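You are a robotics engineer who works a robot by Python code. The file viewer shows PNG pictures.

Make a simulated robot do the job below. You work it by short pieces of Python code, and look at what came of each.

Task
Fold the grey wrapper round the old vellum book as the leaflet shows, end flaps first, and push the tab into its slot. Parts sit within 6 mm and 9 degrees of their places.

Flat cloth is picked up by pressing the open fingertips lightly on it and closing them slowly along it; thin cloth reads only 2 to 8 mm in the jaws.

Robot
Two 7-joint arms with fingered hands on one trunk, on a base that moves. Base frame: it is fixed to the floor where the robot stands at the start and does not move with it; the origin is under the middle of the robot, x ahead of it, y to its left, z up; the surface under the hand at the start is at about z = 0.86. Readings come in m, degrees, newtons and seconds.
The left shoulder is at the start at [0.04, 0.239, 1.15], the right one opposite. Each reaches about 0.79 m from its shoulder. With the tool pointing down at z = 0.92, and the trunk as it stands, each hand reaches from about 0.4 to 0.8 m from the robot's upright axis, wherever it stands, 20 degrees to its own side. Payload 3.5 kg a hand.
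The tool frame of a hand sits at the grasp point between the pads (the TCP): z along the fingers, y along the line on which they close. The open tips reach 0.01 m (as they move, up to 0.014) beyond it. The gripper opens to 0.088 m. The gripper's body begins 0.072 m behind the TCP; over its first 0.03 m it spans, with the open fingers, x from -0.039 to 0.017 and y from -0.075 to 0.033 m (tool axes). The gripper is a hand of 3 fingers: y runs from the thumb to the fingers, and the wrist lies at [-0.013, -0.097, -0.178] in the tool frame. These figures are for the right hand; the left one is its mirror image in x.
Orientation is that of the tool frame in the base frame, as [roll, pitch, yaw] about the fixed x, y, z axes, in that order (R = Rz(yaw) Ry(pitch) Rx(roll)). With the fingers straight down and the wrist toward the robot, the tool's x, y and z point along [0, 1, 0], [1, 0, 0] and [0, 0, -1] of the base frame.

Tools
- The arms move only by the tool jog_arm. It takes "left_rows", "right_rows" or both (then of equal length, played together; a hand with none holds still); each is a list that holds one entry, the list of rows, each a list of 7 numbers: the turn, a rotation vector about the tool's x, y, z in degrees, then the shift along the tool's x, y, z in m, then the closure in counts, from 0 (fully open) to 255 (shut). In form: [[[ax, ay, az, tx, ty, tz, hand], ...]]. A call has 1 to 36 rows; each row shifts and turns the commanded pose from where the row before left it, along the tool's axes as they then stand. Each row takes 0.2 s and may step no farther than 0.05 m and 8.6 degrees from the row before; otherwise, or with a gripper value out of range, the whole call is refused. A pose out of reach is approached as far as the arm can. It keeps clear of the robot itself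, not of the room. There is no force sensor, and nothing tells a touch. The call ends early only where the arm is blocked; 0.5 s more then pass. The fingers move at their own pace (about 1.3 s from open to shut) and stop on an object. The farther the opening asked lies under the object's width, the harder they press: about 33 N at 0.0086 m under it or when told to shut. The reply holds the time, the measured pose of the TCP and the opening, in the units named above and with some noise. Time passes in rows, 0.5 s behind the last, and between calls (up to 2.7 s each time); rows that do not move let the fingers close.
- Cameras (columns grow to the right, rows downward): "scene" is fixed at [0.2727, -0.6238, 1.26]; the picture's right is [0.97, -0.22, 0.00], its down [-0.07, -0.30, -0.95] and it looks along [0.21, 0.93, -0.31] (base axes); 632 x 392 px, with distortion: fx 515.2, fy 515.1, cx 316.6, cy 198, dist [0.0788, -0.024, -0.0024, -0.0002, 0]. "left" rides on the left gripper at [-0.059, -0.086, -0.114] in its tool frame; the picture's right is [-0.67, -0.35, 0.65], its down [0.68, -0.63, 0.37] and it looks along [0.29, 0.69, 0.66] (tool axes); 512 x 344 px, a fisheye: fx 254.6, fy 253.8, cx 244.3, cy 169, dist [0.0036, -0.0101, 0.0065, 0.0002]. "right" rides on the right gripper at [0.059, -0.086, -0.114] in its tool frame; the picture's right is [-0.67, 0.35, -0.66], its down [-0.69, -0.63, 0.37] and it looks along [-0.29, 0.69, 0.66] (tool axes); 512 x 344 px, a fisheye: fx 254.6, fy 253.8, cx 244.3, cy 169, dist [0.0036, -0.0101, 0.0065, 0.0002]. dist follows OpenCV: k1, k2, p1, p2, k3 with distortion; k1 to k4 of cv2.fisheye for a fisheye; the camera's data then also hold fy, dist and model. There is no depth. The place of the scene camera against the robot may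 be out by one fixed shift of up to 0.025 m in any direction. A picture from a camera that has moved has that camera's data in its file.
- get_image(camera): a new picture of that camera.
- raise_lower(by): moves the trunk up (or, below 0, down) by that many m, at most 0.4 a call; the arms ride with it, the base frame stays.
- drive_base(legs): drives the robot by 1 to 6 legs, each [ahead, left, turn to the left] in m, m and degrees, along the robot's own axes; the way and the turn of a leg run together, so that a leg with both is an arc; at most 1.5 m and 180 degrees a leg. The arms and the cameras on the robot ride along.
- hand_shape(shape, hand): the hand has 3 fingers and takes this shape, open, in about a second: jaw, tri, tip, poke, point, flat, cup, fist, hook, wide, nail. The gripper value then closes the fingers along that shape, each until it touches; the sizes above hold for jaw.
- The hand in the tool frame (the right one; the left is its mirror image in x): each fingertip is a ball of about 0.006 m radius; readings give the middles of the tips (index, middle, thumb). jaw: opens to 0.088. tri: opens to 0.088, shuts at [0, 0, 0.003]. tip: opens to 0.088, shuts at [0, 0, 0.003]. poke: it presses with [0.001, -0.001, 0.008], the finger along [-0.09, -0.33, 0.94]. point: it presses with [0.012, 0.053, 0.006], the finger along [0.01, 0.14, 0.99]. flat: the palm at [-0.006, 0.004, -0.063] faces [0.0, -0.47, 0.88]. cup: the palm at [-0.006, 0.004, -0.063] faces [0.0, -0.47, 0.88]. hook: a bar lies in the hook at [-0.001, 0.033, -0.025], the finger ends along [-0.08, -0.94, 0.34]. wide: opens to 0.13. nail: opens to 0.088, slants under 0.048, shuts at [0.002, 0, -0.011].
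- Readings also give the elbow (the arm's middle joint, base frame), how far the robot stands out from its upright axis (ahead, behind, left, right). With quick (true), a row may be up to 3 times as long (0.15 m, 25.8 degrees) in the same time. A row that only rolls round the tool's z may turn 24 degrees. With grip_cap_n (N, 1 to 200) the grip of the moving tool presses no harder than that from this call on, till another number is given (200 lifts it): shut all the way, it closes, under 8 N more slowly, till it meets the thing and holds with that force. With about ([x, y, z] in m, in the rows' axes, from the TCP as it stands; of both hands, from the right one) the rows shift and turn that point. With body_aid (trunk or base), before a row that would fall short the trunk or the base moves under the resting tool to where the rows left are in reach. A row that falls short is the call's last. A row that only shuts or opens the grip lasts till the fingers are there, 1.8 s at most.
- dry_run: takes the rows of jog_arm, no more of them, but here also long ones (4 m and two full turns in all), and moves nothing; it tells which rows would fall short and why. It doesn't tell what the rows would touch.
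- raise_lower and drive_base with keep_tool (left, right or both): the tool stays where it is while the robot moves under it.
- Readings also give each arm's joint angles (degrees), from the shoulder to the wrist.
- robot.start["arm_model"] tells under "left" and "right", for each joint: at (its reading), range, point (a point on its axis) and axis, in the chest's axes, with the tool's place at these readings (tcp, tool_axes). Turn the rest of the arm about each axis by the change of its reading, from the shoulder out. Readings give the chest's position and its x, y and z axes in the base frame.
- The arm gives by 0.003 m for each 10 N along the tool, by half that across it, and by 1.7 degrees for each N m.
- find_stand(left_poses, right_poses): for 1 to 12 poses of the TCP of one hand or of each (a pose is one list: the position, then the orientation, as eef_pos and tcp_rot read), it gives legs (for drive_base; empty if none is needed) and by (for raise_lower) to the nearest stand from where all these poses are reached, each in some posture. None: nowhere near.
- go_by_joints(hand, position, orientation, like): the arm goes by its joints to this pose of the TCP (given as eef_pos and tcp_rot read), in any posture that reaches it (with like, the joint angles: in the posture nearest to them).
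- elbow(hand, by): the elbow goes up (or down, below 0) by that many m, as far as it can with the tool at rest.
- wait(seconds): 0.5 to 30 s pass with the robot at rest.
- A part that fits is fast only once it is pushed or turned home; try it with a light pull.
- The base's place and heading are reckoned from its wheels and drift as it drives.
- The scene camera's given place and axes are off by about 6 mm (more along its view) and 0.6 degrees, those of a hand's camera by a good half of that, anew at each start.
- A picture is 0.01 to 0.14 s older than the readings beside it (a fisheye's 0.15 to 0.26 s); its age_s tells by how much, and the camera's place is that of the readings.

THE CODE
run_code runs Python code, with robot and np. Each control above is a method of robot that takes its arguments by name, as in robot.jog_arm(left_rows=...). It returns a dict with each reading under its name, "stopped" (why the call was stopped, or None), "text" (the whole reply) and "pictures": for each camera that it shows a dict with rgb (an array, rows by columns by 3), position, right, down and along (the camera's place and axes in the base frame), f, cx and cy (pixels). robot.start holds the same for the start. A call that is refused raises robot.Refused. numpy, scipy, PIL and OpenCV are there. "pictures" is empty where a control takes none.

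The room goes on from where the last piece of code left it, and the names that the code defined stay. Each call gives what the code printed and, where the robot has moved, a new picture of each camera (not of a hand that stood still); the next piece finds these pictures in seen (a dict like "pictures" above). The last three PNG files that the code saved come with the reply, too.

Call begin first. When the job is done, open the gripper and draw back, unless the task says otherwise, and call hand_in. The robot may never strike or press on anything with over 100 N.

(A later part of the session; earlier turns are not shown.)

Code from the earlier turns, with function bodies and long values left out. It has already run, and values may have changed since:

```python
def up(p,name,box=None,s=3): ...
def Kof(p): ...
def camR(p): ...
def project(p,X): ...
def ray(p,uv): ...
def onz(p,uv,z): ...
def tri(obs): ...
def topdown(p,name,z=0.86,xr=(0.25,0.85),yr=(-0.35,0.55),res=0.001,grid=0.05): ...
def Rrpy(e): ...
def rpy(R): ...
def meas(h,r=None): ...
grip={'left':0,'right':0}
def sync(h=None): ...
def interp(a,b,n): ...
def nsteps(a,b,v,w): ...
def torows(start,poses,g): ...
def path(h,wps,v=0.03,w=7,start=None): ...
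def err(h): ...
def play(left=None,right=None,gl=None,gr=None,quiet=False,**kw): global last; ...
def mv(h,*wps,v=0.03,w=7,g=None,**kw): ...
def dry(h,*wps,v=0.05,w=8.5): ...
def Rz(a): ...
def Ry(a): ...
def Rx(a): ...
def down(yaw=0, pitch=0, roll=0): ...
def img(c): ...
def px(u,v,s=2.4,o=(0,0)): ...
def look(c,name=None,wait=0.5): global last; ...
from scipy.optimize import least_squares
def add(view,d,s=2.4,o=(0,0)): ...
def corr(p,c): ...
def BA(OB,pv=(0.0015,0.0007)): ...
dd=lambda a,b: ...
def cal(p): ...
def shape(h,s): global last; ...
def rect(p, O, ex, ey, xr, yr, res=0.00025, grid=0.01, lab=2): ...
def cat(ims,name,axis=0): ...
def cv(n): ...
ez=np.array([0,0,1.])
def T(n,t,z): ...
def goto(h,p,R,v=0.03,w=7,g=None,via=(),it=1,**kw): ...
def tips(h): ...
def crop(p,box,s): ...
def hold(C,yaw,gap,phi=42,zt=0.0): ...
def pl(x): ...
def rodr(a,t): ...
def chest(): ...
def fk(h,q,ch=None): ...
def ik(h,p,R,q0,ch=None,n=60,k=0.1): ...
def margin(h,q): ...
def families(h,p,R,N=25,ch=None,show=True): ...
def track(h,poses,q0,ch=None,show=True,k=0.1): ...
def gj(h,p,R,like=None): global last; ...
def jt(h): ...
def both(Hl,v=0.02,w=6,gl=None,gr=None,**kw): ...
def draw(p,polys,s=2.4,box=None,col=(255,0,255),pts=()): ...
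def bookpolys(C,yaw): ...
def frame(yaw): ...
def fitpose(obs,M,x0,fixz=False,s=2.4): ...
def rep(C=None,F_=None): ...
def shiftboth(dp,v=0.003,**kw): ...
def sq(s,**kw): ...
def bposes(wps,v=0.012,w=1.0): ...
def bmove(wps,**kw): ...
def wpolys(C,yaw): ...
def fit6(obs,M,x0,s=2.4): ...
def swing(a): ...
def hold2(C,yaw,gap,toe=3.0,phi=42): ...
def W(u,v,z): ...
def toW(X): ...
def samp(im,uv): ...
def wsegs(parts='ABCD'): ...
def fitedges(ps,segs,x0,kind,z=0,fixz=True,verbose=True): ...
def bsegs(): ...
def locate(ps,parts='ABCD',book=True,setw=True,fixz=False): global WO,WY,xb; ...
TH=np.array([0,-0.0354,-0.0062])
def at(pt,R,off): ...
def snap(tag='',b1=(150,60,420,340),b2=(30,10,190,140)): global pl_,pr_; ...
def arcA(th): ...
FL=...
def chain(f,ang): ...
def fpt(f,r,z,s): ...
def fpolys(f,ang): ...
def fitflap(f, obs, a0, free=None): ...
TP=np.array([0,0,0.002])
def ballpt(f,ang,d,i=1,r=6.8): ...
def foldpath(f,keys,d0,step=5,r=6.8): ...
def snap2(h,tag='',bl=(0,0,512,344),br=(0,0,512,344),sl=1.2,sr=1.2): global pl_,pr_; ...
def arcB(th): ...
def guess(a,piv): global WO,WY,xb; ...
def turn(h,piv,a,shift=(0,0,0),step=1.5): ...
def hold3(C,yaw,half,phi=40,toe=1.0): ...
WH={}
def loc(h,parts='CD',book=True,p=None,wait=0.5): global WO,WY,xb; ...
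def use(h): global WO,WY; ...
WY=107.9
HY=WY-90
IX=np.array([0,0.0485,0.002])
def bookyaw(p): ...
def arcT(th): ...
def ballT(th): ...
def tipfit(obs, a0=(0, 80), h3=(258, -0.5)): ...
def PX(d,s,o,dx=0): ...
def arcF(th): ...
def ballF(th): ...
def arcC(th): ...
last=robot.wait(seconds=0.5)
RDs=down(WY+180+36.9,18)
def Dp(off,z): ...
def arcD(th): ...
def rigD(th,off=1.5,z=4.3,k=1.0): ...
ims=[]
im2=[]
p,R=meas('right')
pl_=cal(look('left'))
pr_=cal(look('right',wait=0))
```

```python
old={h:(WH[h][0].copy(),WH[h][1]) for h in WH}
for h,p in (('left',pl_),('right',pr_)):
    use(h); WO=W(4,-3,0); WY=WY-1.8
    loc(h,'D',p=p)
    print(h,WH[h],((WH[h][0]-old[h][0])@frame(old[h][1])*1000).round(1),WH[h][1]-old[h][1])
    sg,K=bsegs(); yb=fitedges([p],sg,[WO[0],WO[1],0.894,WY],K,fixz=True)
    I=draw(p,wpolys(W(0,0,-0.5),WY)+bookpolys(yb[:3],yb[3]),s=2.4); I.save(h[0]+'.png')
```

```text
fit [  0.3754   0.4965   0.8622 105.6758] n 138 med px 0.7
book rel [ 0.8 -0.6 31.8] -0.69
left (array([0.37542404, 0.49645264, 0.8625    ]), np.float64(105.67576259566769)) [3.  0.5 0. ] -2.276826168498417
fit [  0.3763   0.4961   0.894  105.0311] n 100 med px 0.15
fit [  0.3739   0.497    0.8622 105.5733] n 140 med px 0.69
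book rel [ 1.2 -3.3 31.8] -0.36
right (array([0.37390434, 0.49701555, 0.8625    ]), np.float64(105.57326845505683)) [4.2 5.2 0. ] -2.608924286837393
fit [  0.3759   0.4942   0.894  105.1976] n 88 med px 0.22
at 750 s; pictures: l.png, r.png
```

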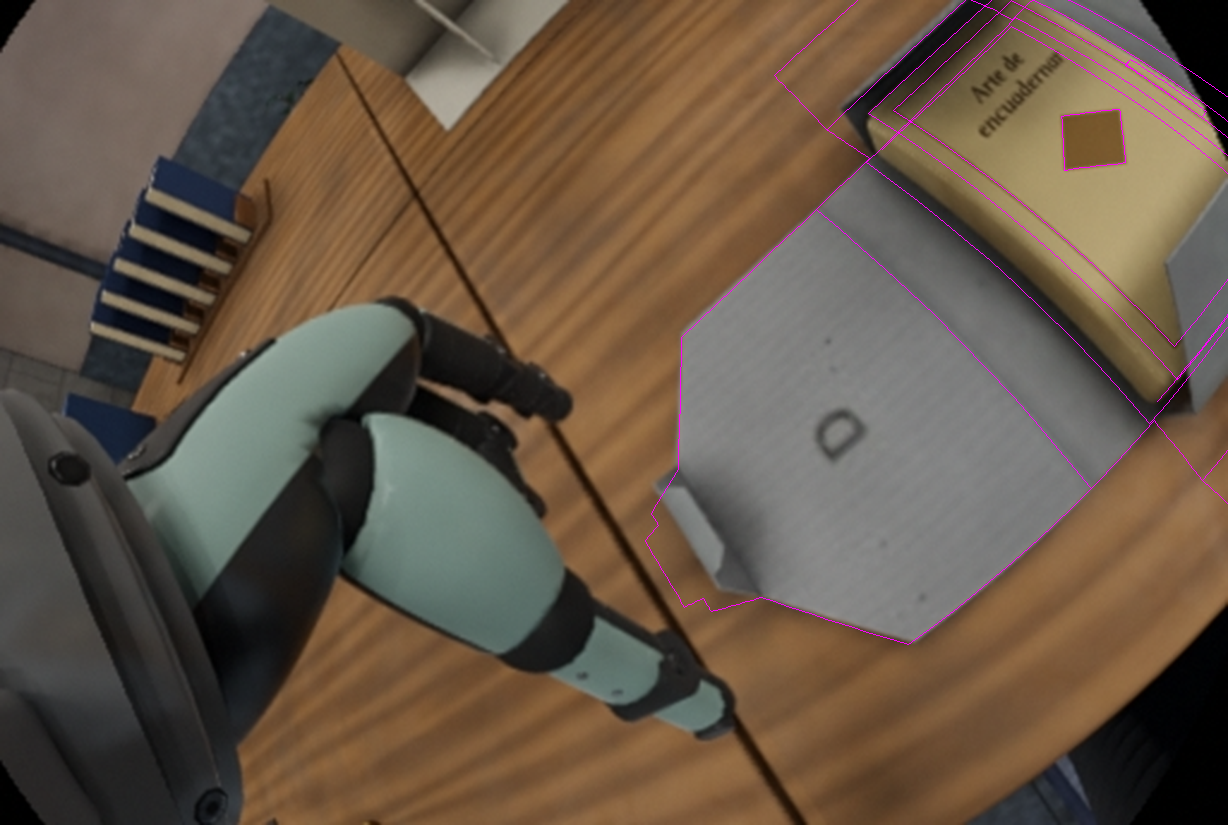

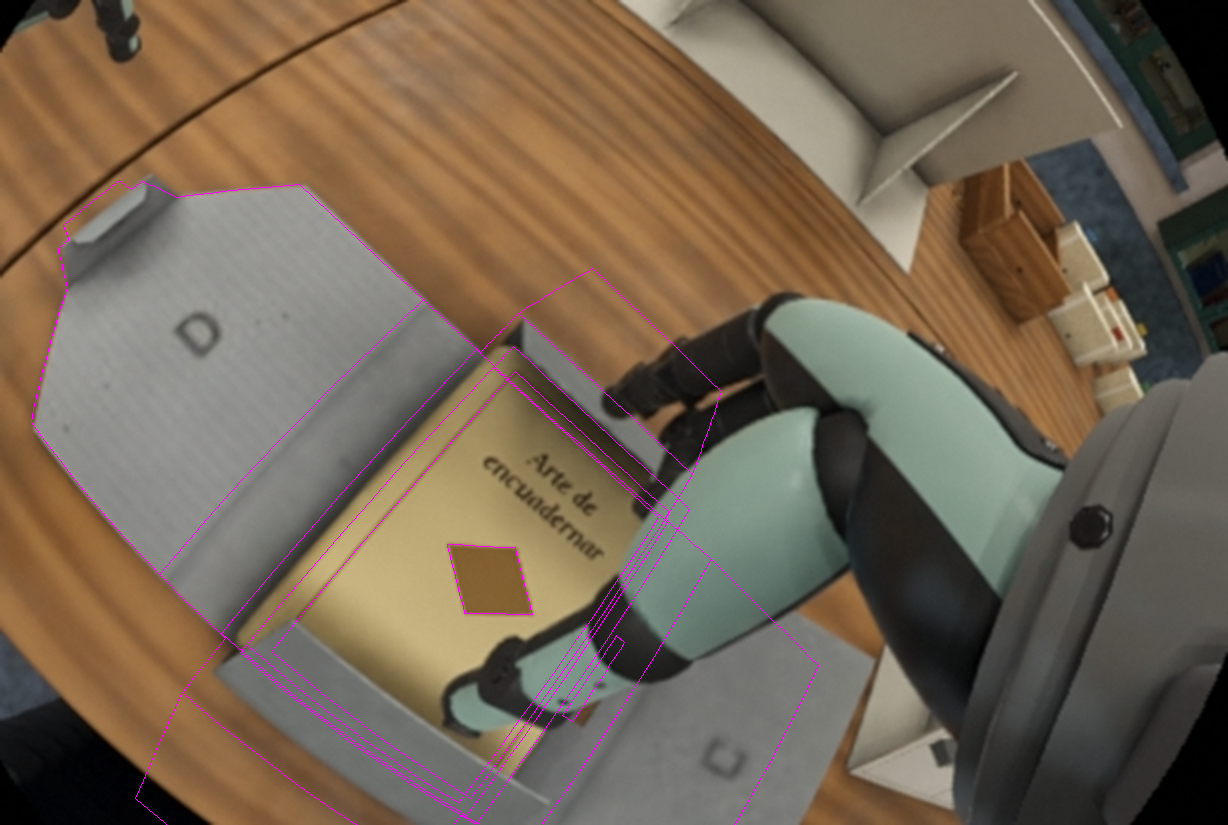

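```python
use('left'); HY=WY-90
RL=down(HY,0,-58)
print(dry('left',(W(0,340,100),RL),at(W(0,320,30),RL,TP),at(W(0,230,32),RL,TP),at(W(0,200,100),RL,TP),at(W(0,130,160),RL,TP)))
use('right')
for yw in (0,15):
    RH=down(HY+yw,0,62)
    print(dry('right',at(W(0,170,100),RH,IX),at(W(0,235,12),RH,IX),at(W(0,257,14),RH,IX),at(W(0,243,66),down(HY+yw,0,75),IX)))
    p,R=at(W(0,257,14),RH,IX); print('wrist',toW(p+R@np.array([-.013,-.097,-.178])),'cam',toW(p+R@np.array([.059,-.086,-.114])))
```

```text
every row is in reach
left fingertips at the last pose, as now bent (base frame): [[0.387, 0.636, 1.023], [0.326, 0.659, 1.038], [0.291, 0.61, 1.023]]
every row is in reach
right fingertips at the last pose, as now bent (base frame): [[0.309, 0.73, 0.922], [0.27, 0.675, 0.925], [0.214, 0.702, 0.923]]
wrist [-145.2   91.7   87. ] cam [-134.4  182.   120.6]
every row is in reach
right fingertips at the last pose, as now bent (base frame): [[0.309, 0.73, 0.922], [0.286, 0.667, 0.925], [0.224, 0.679, 0.923]]
wrist [-97.5  59.8  87. ] cam [-110.4  149.8  120.6]
at 752 s; pictures: scene
```

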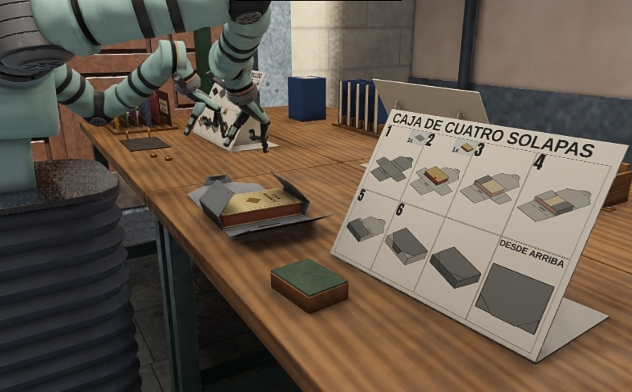

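```python
use('left'); mv('left',(W(0,340,110),RL),at(W(0,325,45),RL,TP),v=0.03,w=8)
use('right'); RH=down(HY,0,62)
mv('right',at(W(0,150,150),down(HY,0,35),IX),at(W(0,200,80),RH,IX),v=0.03,w=8)
goto('right',*at(W(0,233,16),RH,IX),v=0.015)
ims=[];im2=[]; snap2('right',sl=2,sr=2); cat([ims[0],im2[0]],'a.png',1)
print(last['right_elbow'],last['right_joint angles'])
```

```text
left t 757.2 [0.2876, 0.8142, 0.906] [179.6, 58.2, 105.4] open 0.0817 err [ 0.0004  0.0032 -0.0026] [-0.1 -0.3  0.1]
right t 760.3 [0.2732, 0.6739, 0.9364] [-177.7, -61.5, 103.8] open 0.0818 err [-0.0008 -0.001  -0.007 ] [-0.8  0.9  0.2]
right t 762.4 [0.2669, 0.7053, 0.8785] [-179.8, -61.8, 105.3] open 0.0818 err [ 0.0018 -0.0014 -0.0009] [-0.2  0.  -0.2]
 [[1.8, 231.7, 16.1], [-97.0, 230.4, 15.6]] [ 1.4 -1.8 -0.9]
[0.2112, 0.2401, 1.0099] [37.3, 13.4, -69.8, 84.1, -11.9, -35.7, 146.3]
at 763 s; pictures: scene, right, left
```

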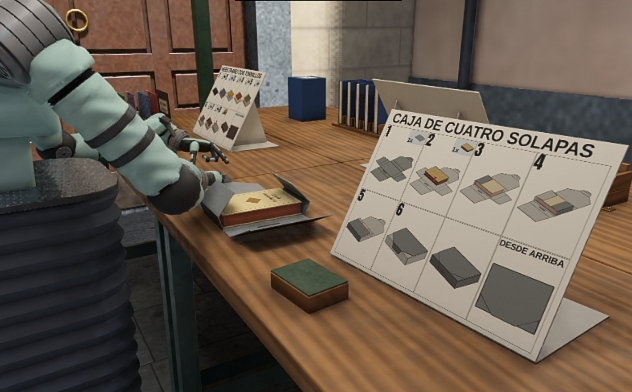

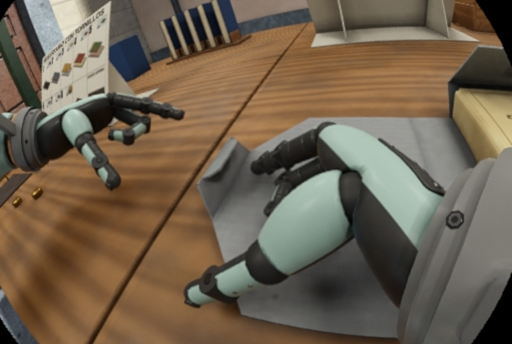

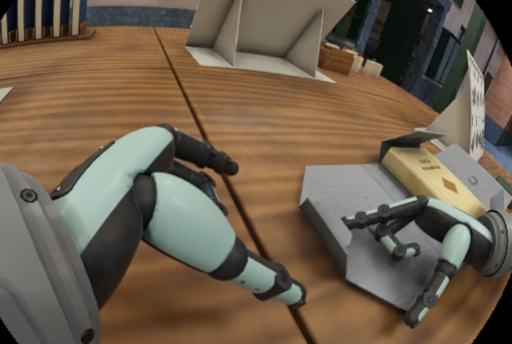

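```python
ims=[];im2=[]
KW=dict(bl=(290,160,440,300),br=(180,110,330,250),sl=4,sr=4)
goto('right',*at(W(0,246,12),RH,IX),v=0.005); snap2('right',**KW)
goto('right',*at(W(0,254,12),RH,IX),v=0.004); snap2('right',**KW)
cat(ims,'a.png',1); cat(im2,'b.png',1)
```

```text
right t 766.3 [0.2605, 0.7186, 0.8741] [179.7, -62.1, 105.8] open 0.0818 err [-0.0011 -0.0006 -0.0013] [ 0.1 -0.1 -0.1]
 [[-0.8, 246.2, 11.9], [-99.6, 244.9, 11.0]] [-1.2 -0.3 -1.3]
right t 768.1 [0.2603, 0.7274, 0.8767] [-179.6, -61.7, 105.3] open 0.0813 err [0.0008 0.0005 0.0013] [-0.3  0.1 -0. ]
 [[1.7, 254.4, 12.1], [-97.4, 253.3, 13.8]] [0.9 0.3 1.3]
at 768 s; pictures: scene, right, a.png, b.png
```

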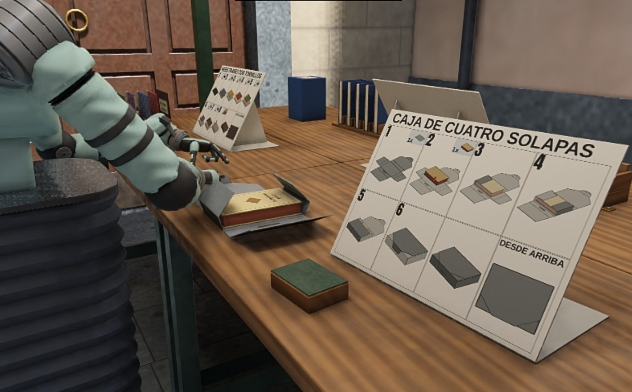

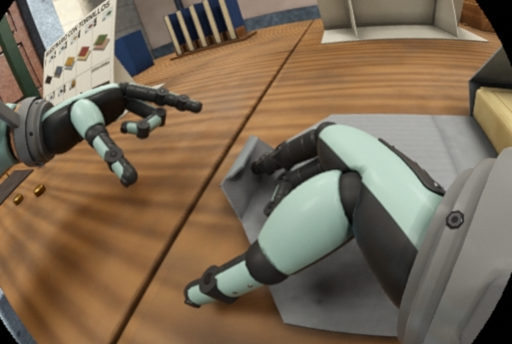

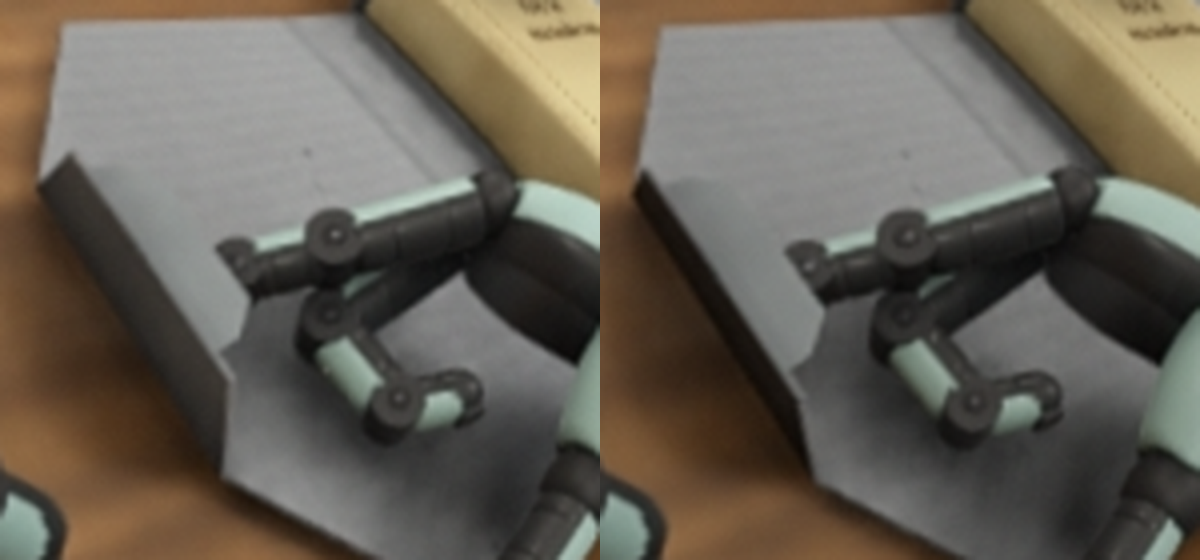

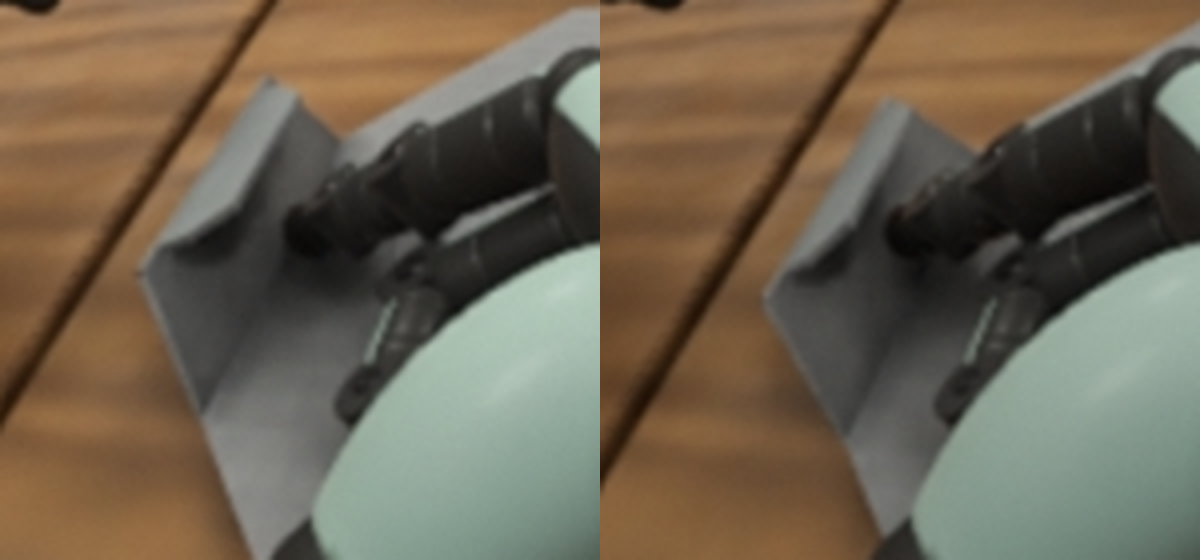

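```python
ims=[];im2=[]
def hk(th,r=168.5,c=85):
    t=np.radians(th+6.5); return at(W(0,c+r*np.cos(t),-1.5+r*np.sin(t)),down(HY,0,min(62+th,78)),IX)
KW=dict(bl=(270,130,450,300),br=(170,90,350,260),sl=3.3,sr=3.3)
mv('right',hk(0),v=0.003); snap2('right',**KW)
mv('right',*[hk(t) for t in np.arange(1,5.1,1)],v=0.004); snap2('right',**KW)
mv('right',*[hk(t) for t in np.arange(6,10.1,1)],v=0.004); snap2('right',**KW)
cat(ims,'a.png',1); cat(im2,'b.png',1)
```

```text
right t 769.9 [0.2606, 0.7275, 0.8825] [-179.6, -61.7, 105.3] open 0.0759 err [0.0007 0.0021 0.0015] [-0.3  0.1 -0. ]
 [[2.0, 254.4, 17.9], [-97.1, 253.3, 19.6]] [1.2 1.8 1.5]
right t 771.5 [0.2615, 0.7262, 0.896] [179.7, -66.6, 106.1] open 0.0759 err [0.0009 0.0031 0.0006] [-0.4 -0.2  0.1]
 [[2.5, 253.2, 31.8], [-96.6, 251.7, 33.0]] [1.7 2.7 0.6]
right t 772.9 [0.2618, 0.7209, 0.9088] [-178.9, -71.9, 104.7] open 0.0757 err [ 0.0003  0.0013 -0.0007] [-0.2  0.3  0.1]
 [[1.4, 247.1, 46.2], [-97.7, 246.7, 46.3]] [ 0.6  1.2 -0.7]
at 773 s; pictures: scene, right, a.png, b.png
```

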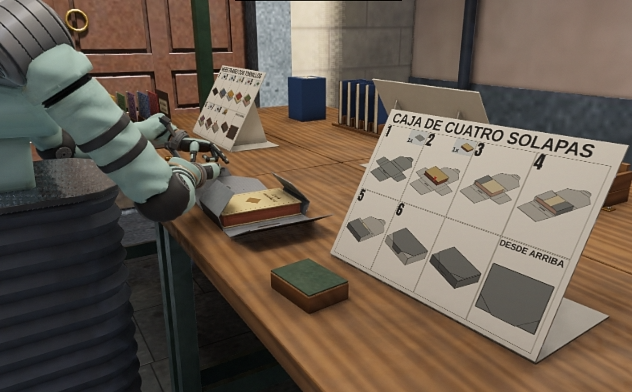

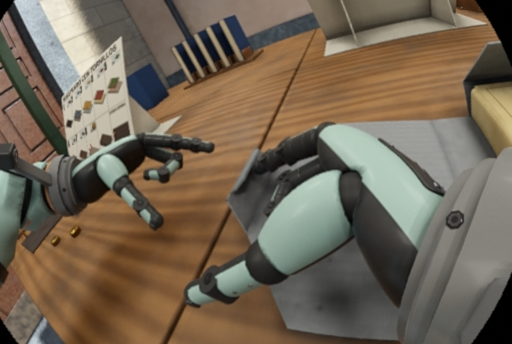

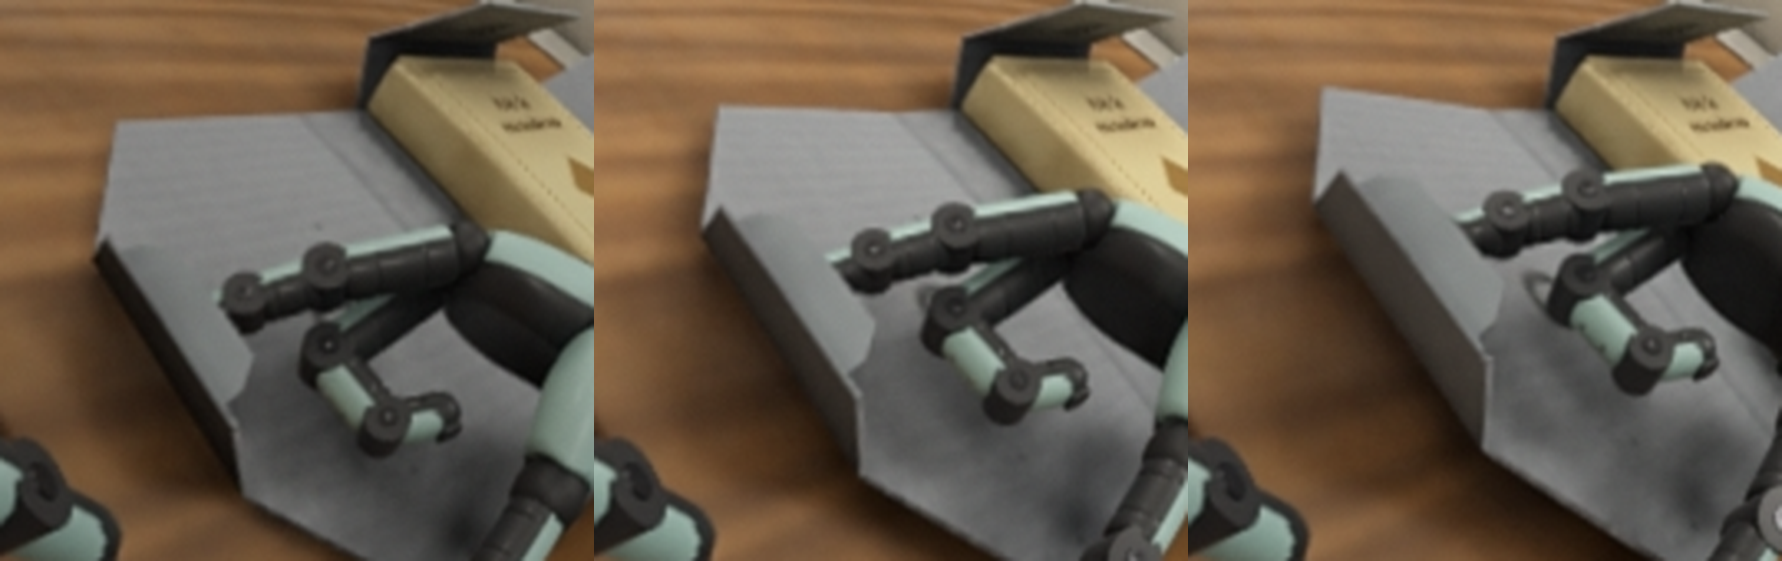

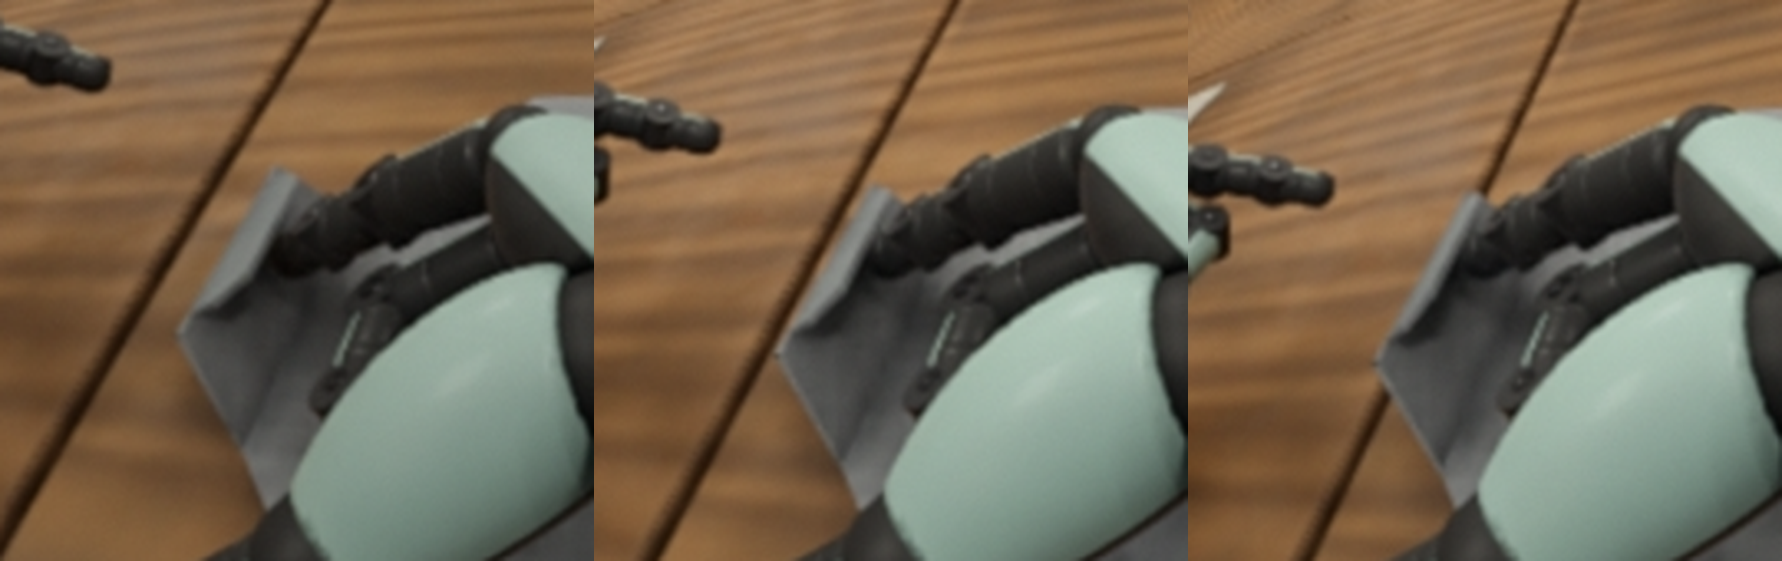

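```python
ims=[];im2=[]
KW=dict(bl=(250,90,470,300),br=(150,70,370,280),sl=2.7,sr=2.7)
mv('right',*[hk(t,r=167.5) for t in np.arange(11,16.1,1)],v=0.004); snap2('right',**KW)
mv('right',*[hk(t,r=166.5) for t in np.arange(17,22.1,1)],v=0.004); snap2('right',**KW)
cat(ims+[im2[-1]],'a.png',1)
use('left')
I=draw(pl_,fpolys('D',(3,24,70,92)),s=2.4); I.save('b.png'); use('right')
```

```text
right t 776.5 [0.2631, 0.7134, 0.9252] [-178.3, -77.4, 104.3] open 0.0757 err [-0.0003  0.0004 -0.0003] [-0.7  0.2  0.3]
 [[0.6, 239.7, 62.7], [-98.5, 238.9, 62.8]] [-0.2  0.5 -0.3]
right t 778.2 [0.2673, 0.7064, 0.9419] [-179.7, -77.9, 105.4] open 0.0757 err [0.0017 0.0015 0.001 ] [-0.1  0.   0. ]
 [[2.8, 231.6, 79.7], [-96.3, 231.3, 79.2]] [2. 1. 1.]
at 778 s; pictures: scene, right, a.png, b.png
```

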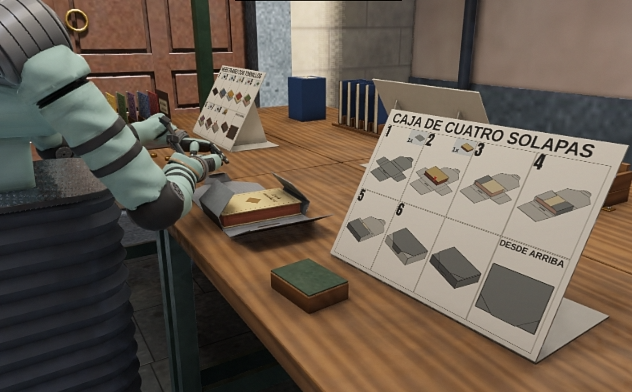

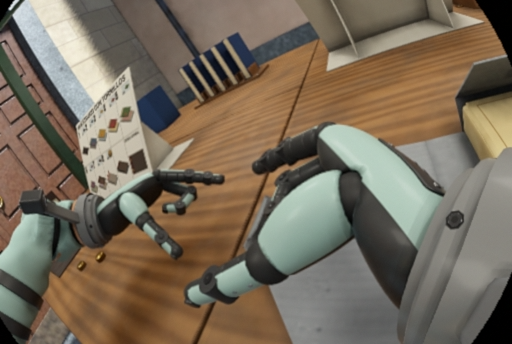

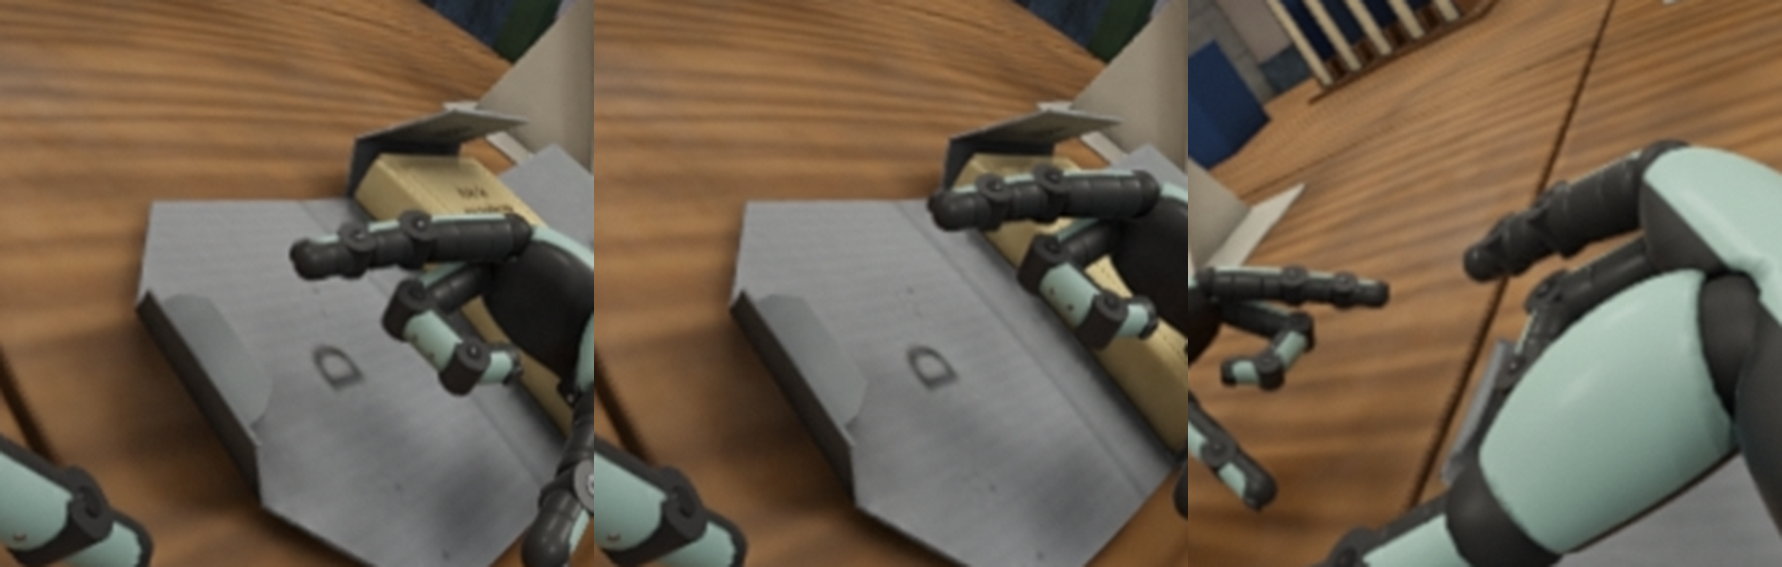

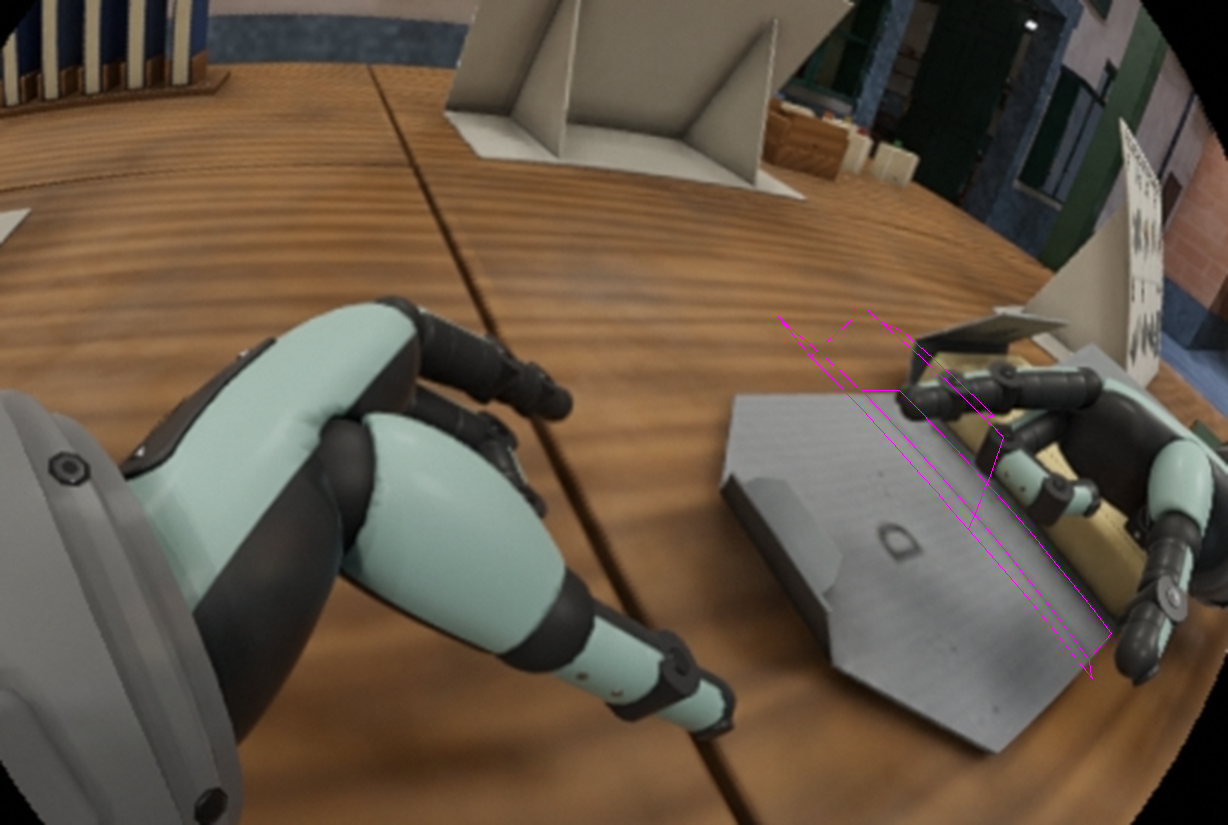

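```python
use('left')
box=(280,150,440,320)
I1=draw(pl_,fpolys('D',(0,0,73,92)),s=6,box=box); I2=crop(pl_,box,6)
cat([I1,I2],'a.png',1)
```

```text
at 778 s; pictures: a.png
```

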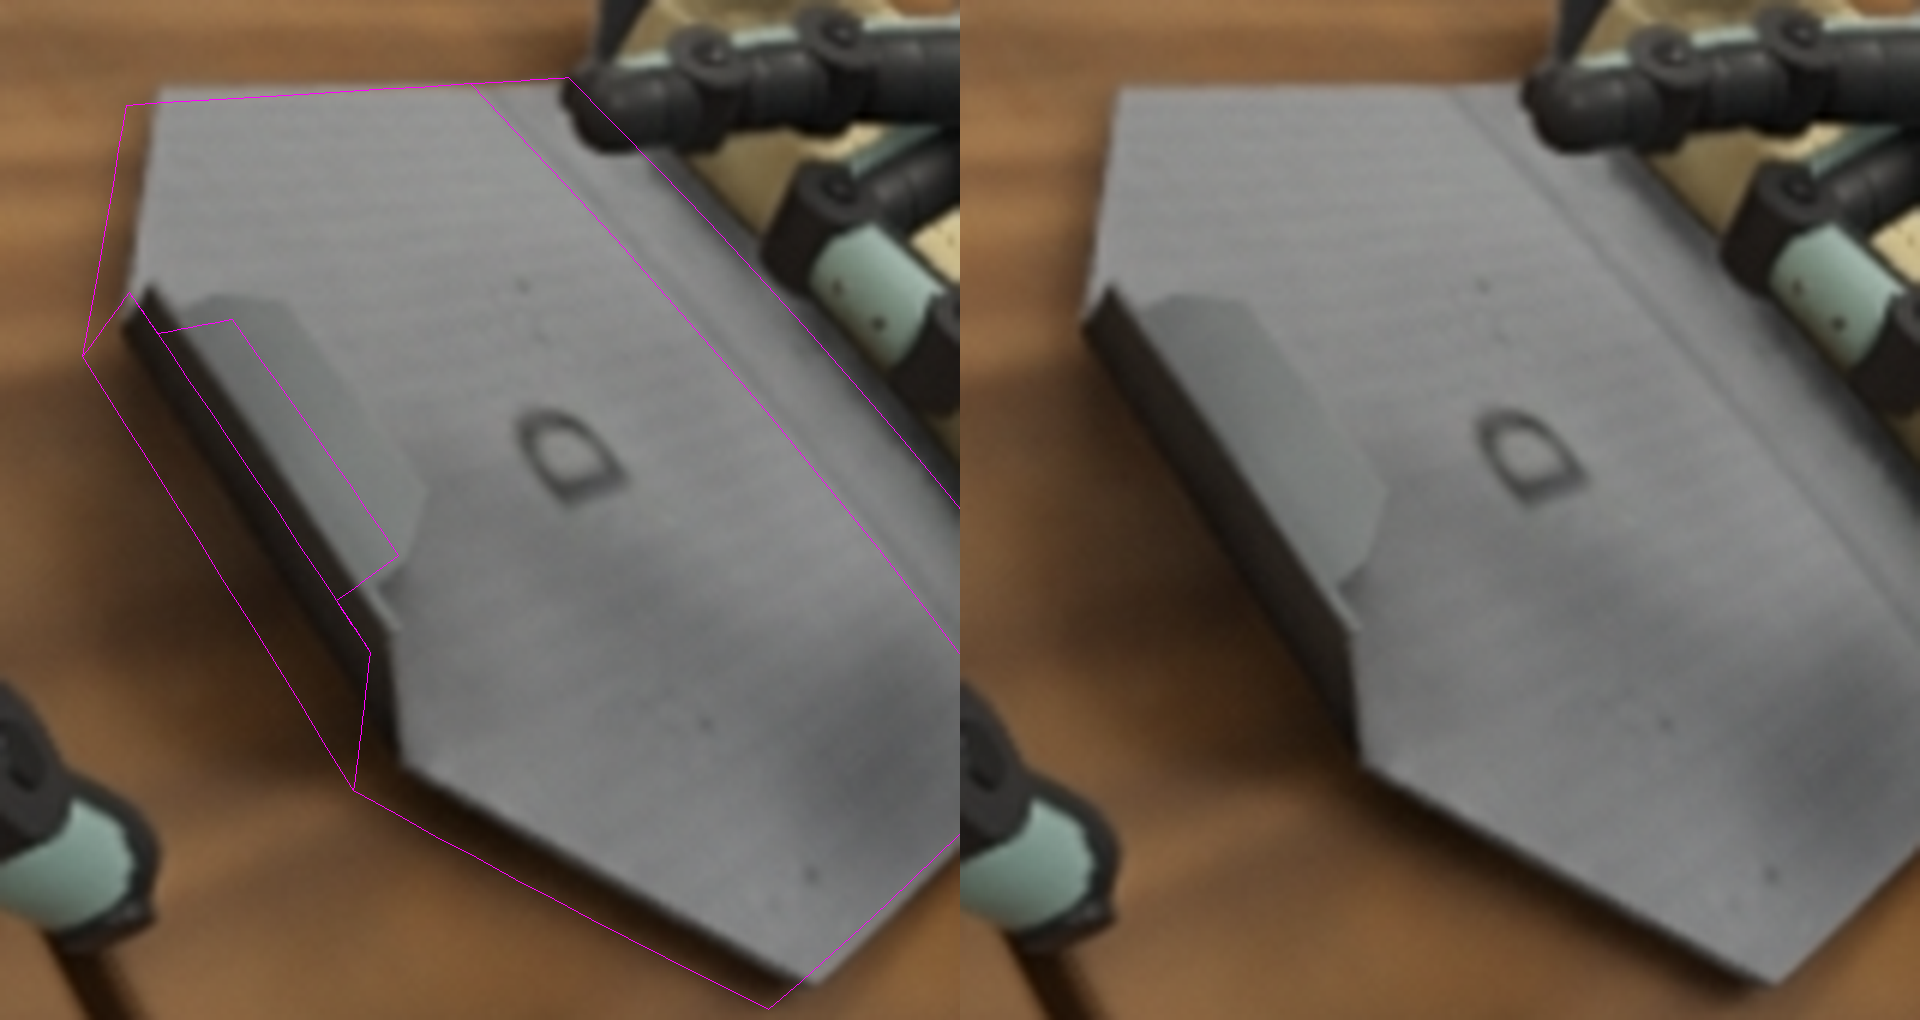

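```python
FL['D']=(FL['D'][0],73,[40,147.5,25.3,13],[98.7,98.7,40,30.5,17])
def Dpts(a,du=0,dv=0):
    P=chain('D',a); o={}; w=FL['D'][3]
    for n,sg in(('-',-1),('+',1)):
        for k,i in(('h1',0),('h2',1),('h3',2),('h4',3),('e',4)): o[k+n]=W(du+sg*w[i],dv+P[i][0],P[i][1])
        q=P[1]+(P[2]-P[1])*103/147.5; o['s'+n]=W(du+sg*98.7,dv+q[0],q[1])
    return o
def Dfit(p,d,a0,free,shift=True,reg=0.3):
    a0=np.array(a0,float)
    def f(x):
        a=a0.copy(); a[free]=x[:len(free)]; o=Dpts(a,*x[-2:])
        return np.r_[np.concatenate([project(p,o[k])[0]-np.array(d[k]) for k in d]),x[-2:]*(reg if shift else 100)]
    r=least_squares(f,np.r_[a0[free],0,0]); a=a0.copy(); a[free]=r.x[:len(free)]
    print('D',a.round(1),'shift',r.x[-2:].round(1),'rms',np.sqrt(np.mean(r.fun[:-2]**2)).round(2),(chain('D',a)+[r.x[-1],0]).round(1).tolist()); return a,r.x[-2:]
d=PX({'s+':(160,88),'s-':(815,985),'h3+':(122,325),'h3-':(403,765),'h4+':(150,287),'h4-':(392,628),'e+':(283,303),'e-':(425,490),'h2+':(490,92)},6,(280,150))
Dfit(pl_,d,(0,2,70,92),[1,2,3],reg=0.1)
Dfit(pl_,d,(0,2,70,92),[1,2,3],shift=False)
```

```text
D [ 0.   2.3 60.2 83.5] shift [-0.9 -5.1] rms 0.68 [[67.9, -1.0], [107.9, -1.0], [255.3, 4.9], [267.0, 27.4], [256.2, 34.6]]
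D [ 0.   3.2 66.3 94.7] shift [-0. -0.] rms 2.24 [[73.0, -1.0], [113.0, -1.0], [260.3, 7.2], [269.1, 30.9], [256.6, 34.4]]
at 778 s; pictures: none, as the robot has not moved
```

```python
use('right'); sync()
mv('right',at(W(0,190,105),down(HY,0,70),IX),at(W(10,110,135),down(HY,0,45),IX),v=0.03,w=8)
use('left'); RL=down(HY,0,-58)
mv('left',at(W(-1,290,30),RL,TP),v=0.02)
goto('left',*at(W(-1,262,16.5),RL,TP),v=0.008)
ims=[];im2=[]; snap2('left',bl=(150,100,400,344),br=(0,0,300,244),sl=4,sr=4)
cat([ims[0],im2[0]],'a.png',1)
```

```text
right t 782.1 [0.3073, 0.5917, 1.0001] [-179.7, -44.8, 105.5] open 0.0757 err [-0.0004  0.0005  0.0012] [-0.2  0.2  0. ]
left t 783.2 [0.2959, 0.7745, 0.8938] [-178.9, 57.9, 106.5] open 0.0817 err [ 0.0003 -0.0025  0.0002] [-0.1  0.6 -0.1]
left t 786.0 [0.3041, 0.7505, 0.8809] [179.9, 58.1, 105.6] open 0.0817 err [0.0009 0.0004 0.0008] [-0.1 -0.1  0. ]
 [[49.5, 262.3, 17.0], [-50.1, 262.4, 17.7]] [1.  0.1 0.8]
at 786 s; pictures: scene, right, left
```

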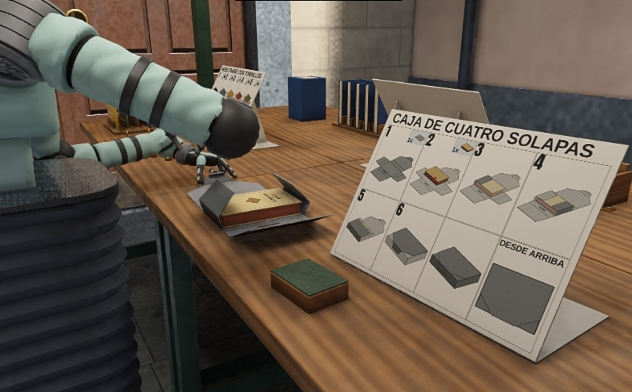

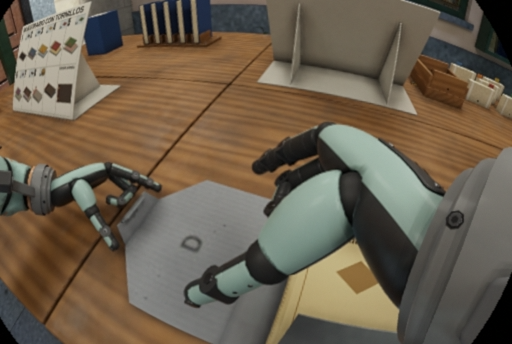

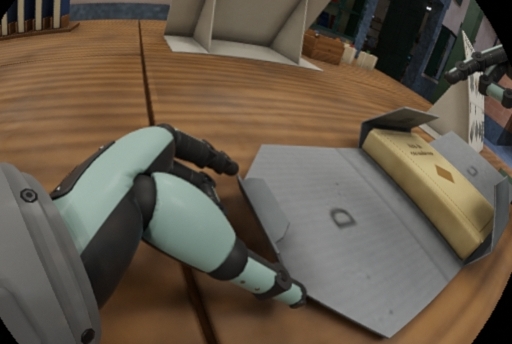

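```python
box=(205,135,345,325)
I=draw(pl_,[],s=5,box=box,pts=list(tips('left')[[0,2]]))
I2=crop(pr_,(85,155,185,265),950/110)
I2=I2.resize((I2.size[0],I.size[1]))
cat([I,I2],'a.png',1)
print(project(pl_,tips('left')))
```

```text
[[232.56835789 166.73015906]
 [202.49023406 212.16734448]
 [296.34988848 290.06641015]]
at 786 s; pictures: a.png
```

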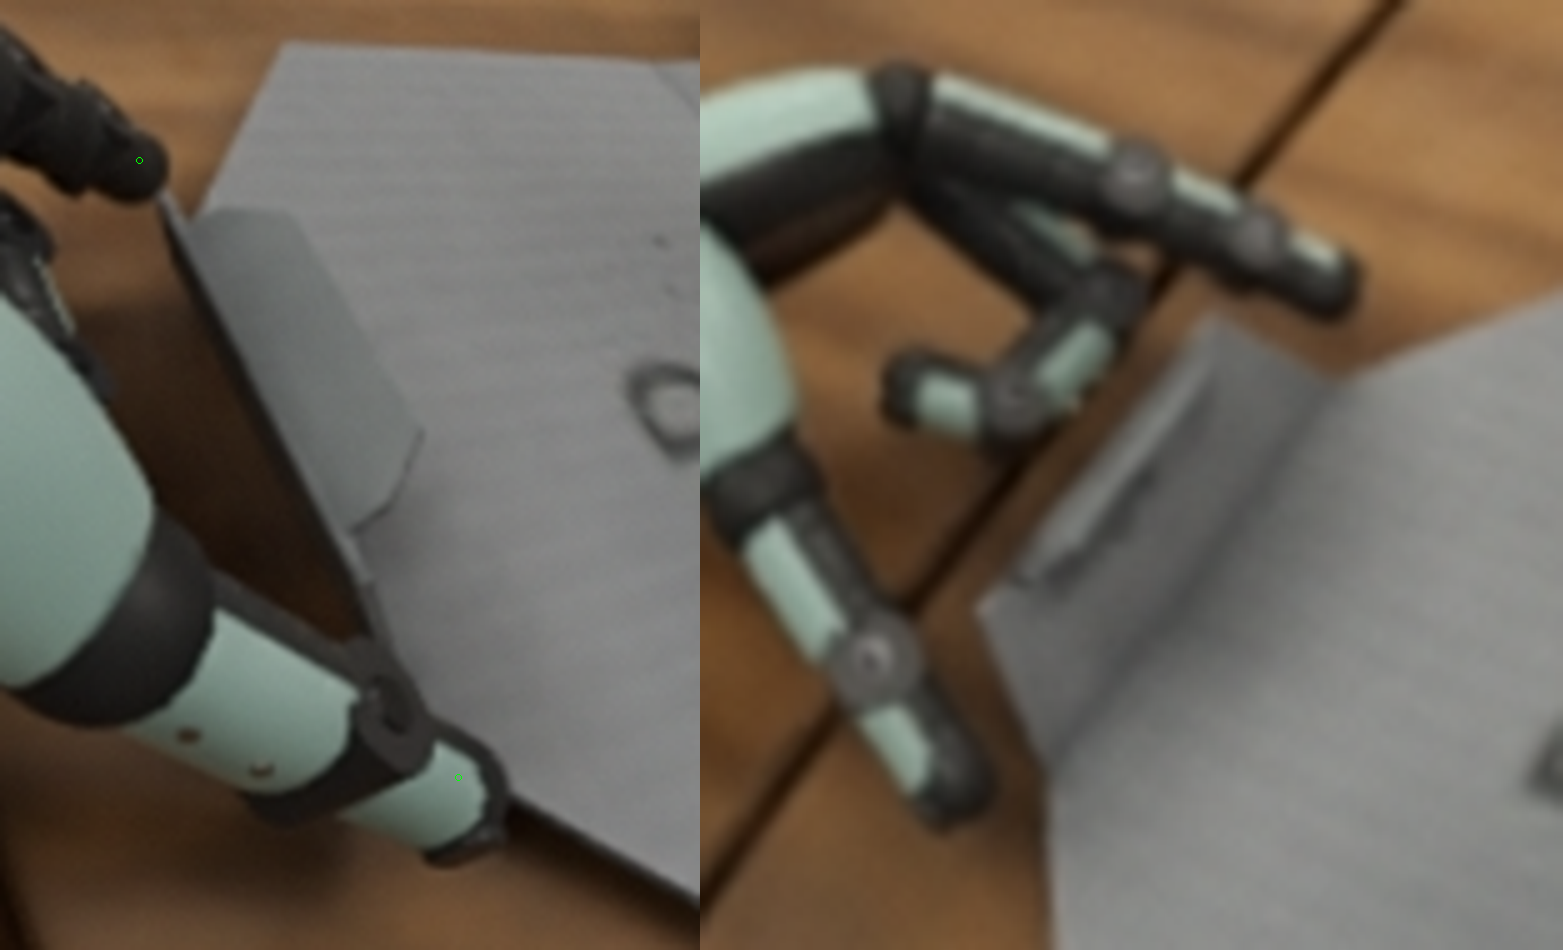

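```python
last=robot.jog_arm(left_rows=[[[0,0,0,0,0,0,255]]*2],grip_cap_n=4); grip['left']=255
print(last['left_opening'],last['left_fingertips'],last['stopped'])
last=robot.wait(seconds=1); print(last['left_opening'],last['left_fingertips'])
ims=[];im2=[]; snap2('left',bl=(150,100,400,344),br=(60,130,220,286),sl=3.5,sr=3.5*244/156)
cat([ims[0],im2[0].resize((im2[0].size[0],ims[0].size[1]))],'a.png',1)
```

```text
0.0645 [[0.0001, 0.0358, 0.0029], [0.0073, -0.0033, -0.0446], [0.0002, -0.0427, 0.0032]] None
0.0645 [[0.0001, 0.0358, 0.0029], [0.0074, -0.0029, -0.0462], [0.0005, -0.0423, 0.0023]]
 [[36.6, 261.0, 15.7], [-41.5, 261.7, 15.6]] [ 1.8 -0.3 -0.3]
at 791 s; pictures: scene, left, a.png
```

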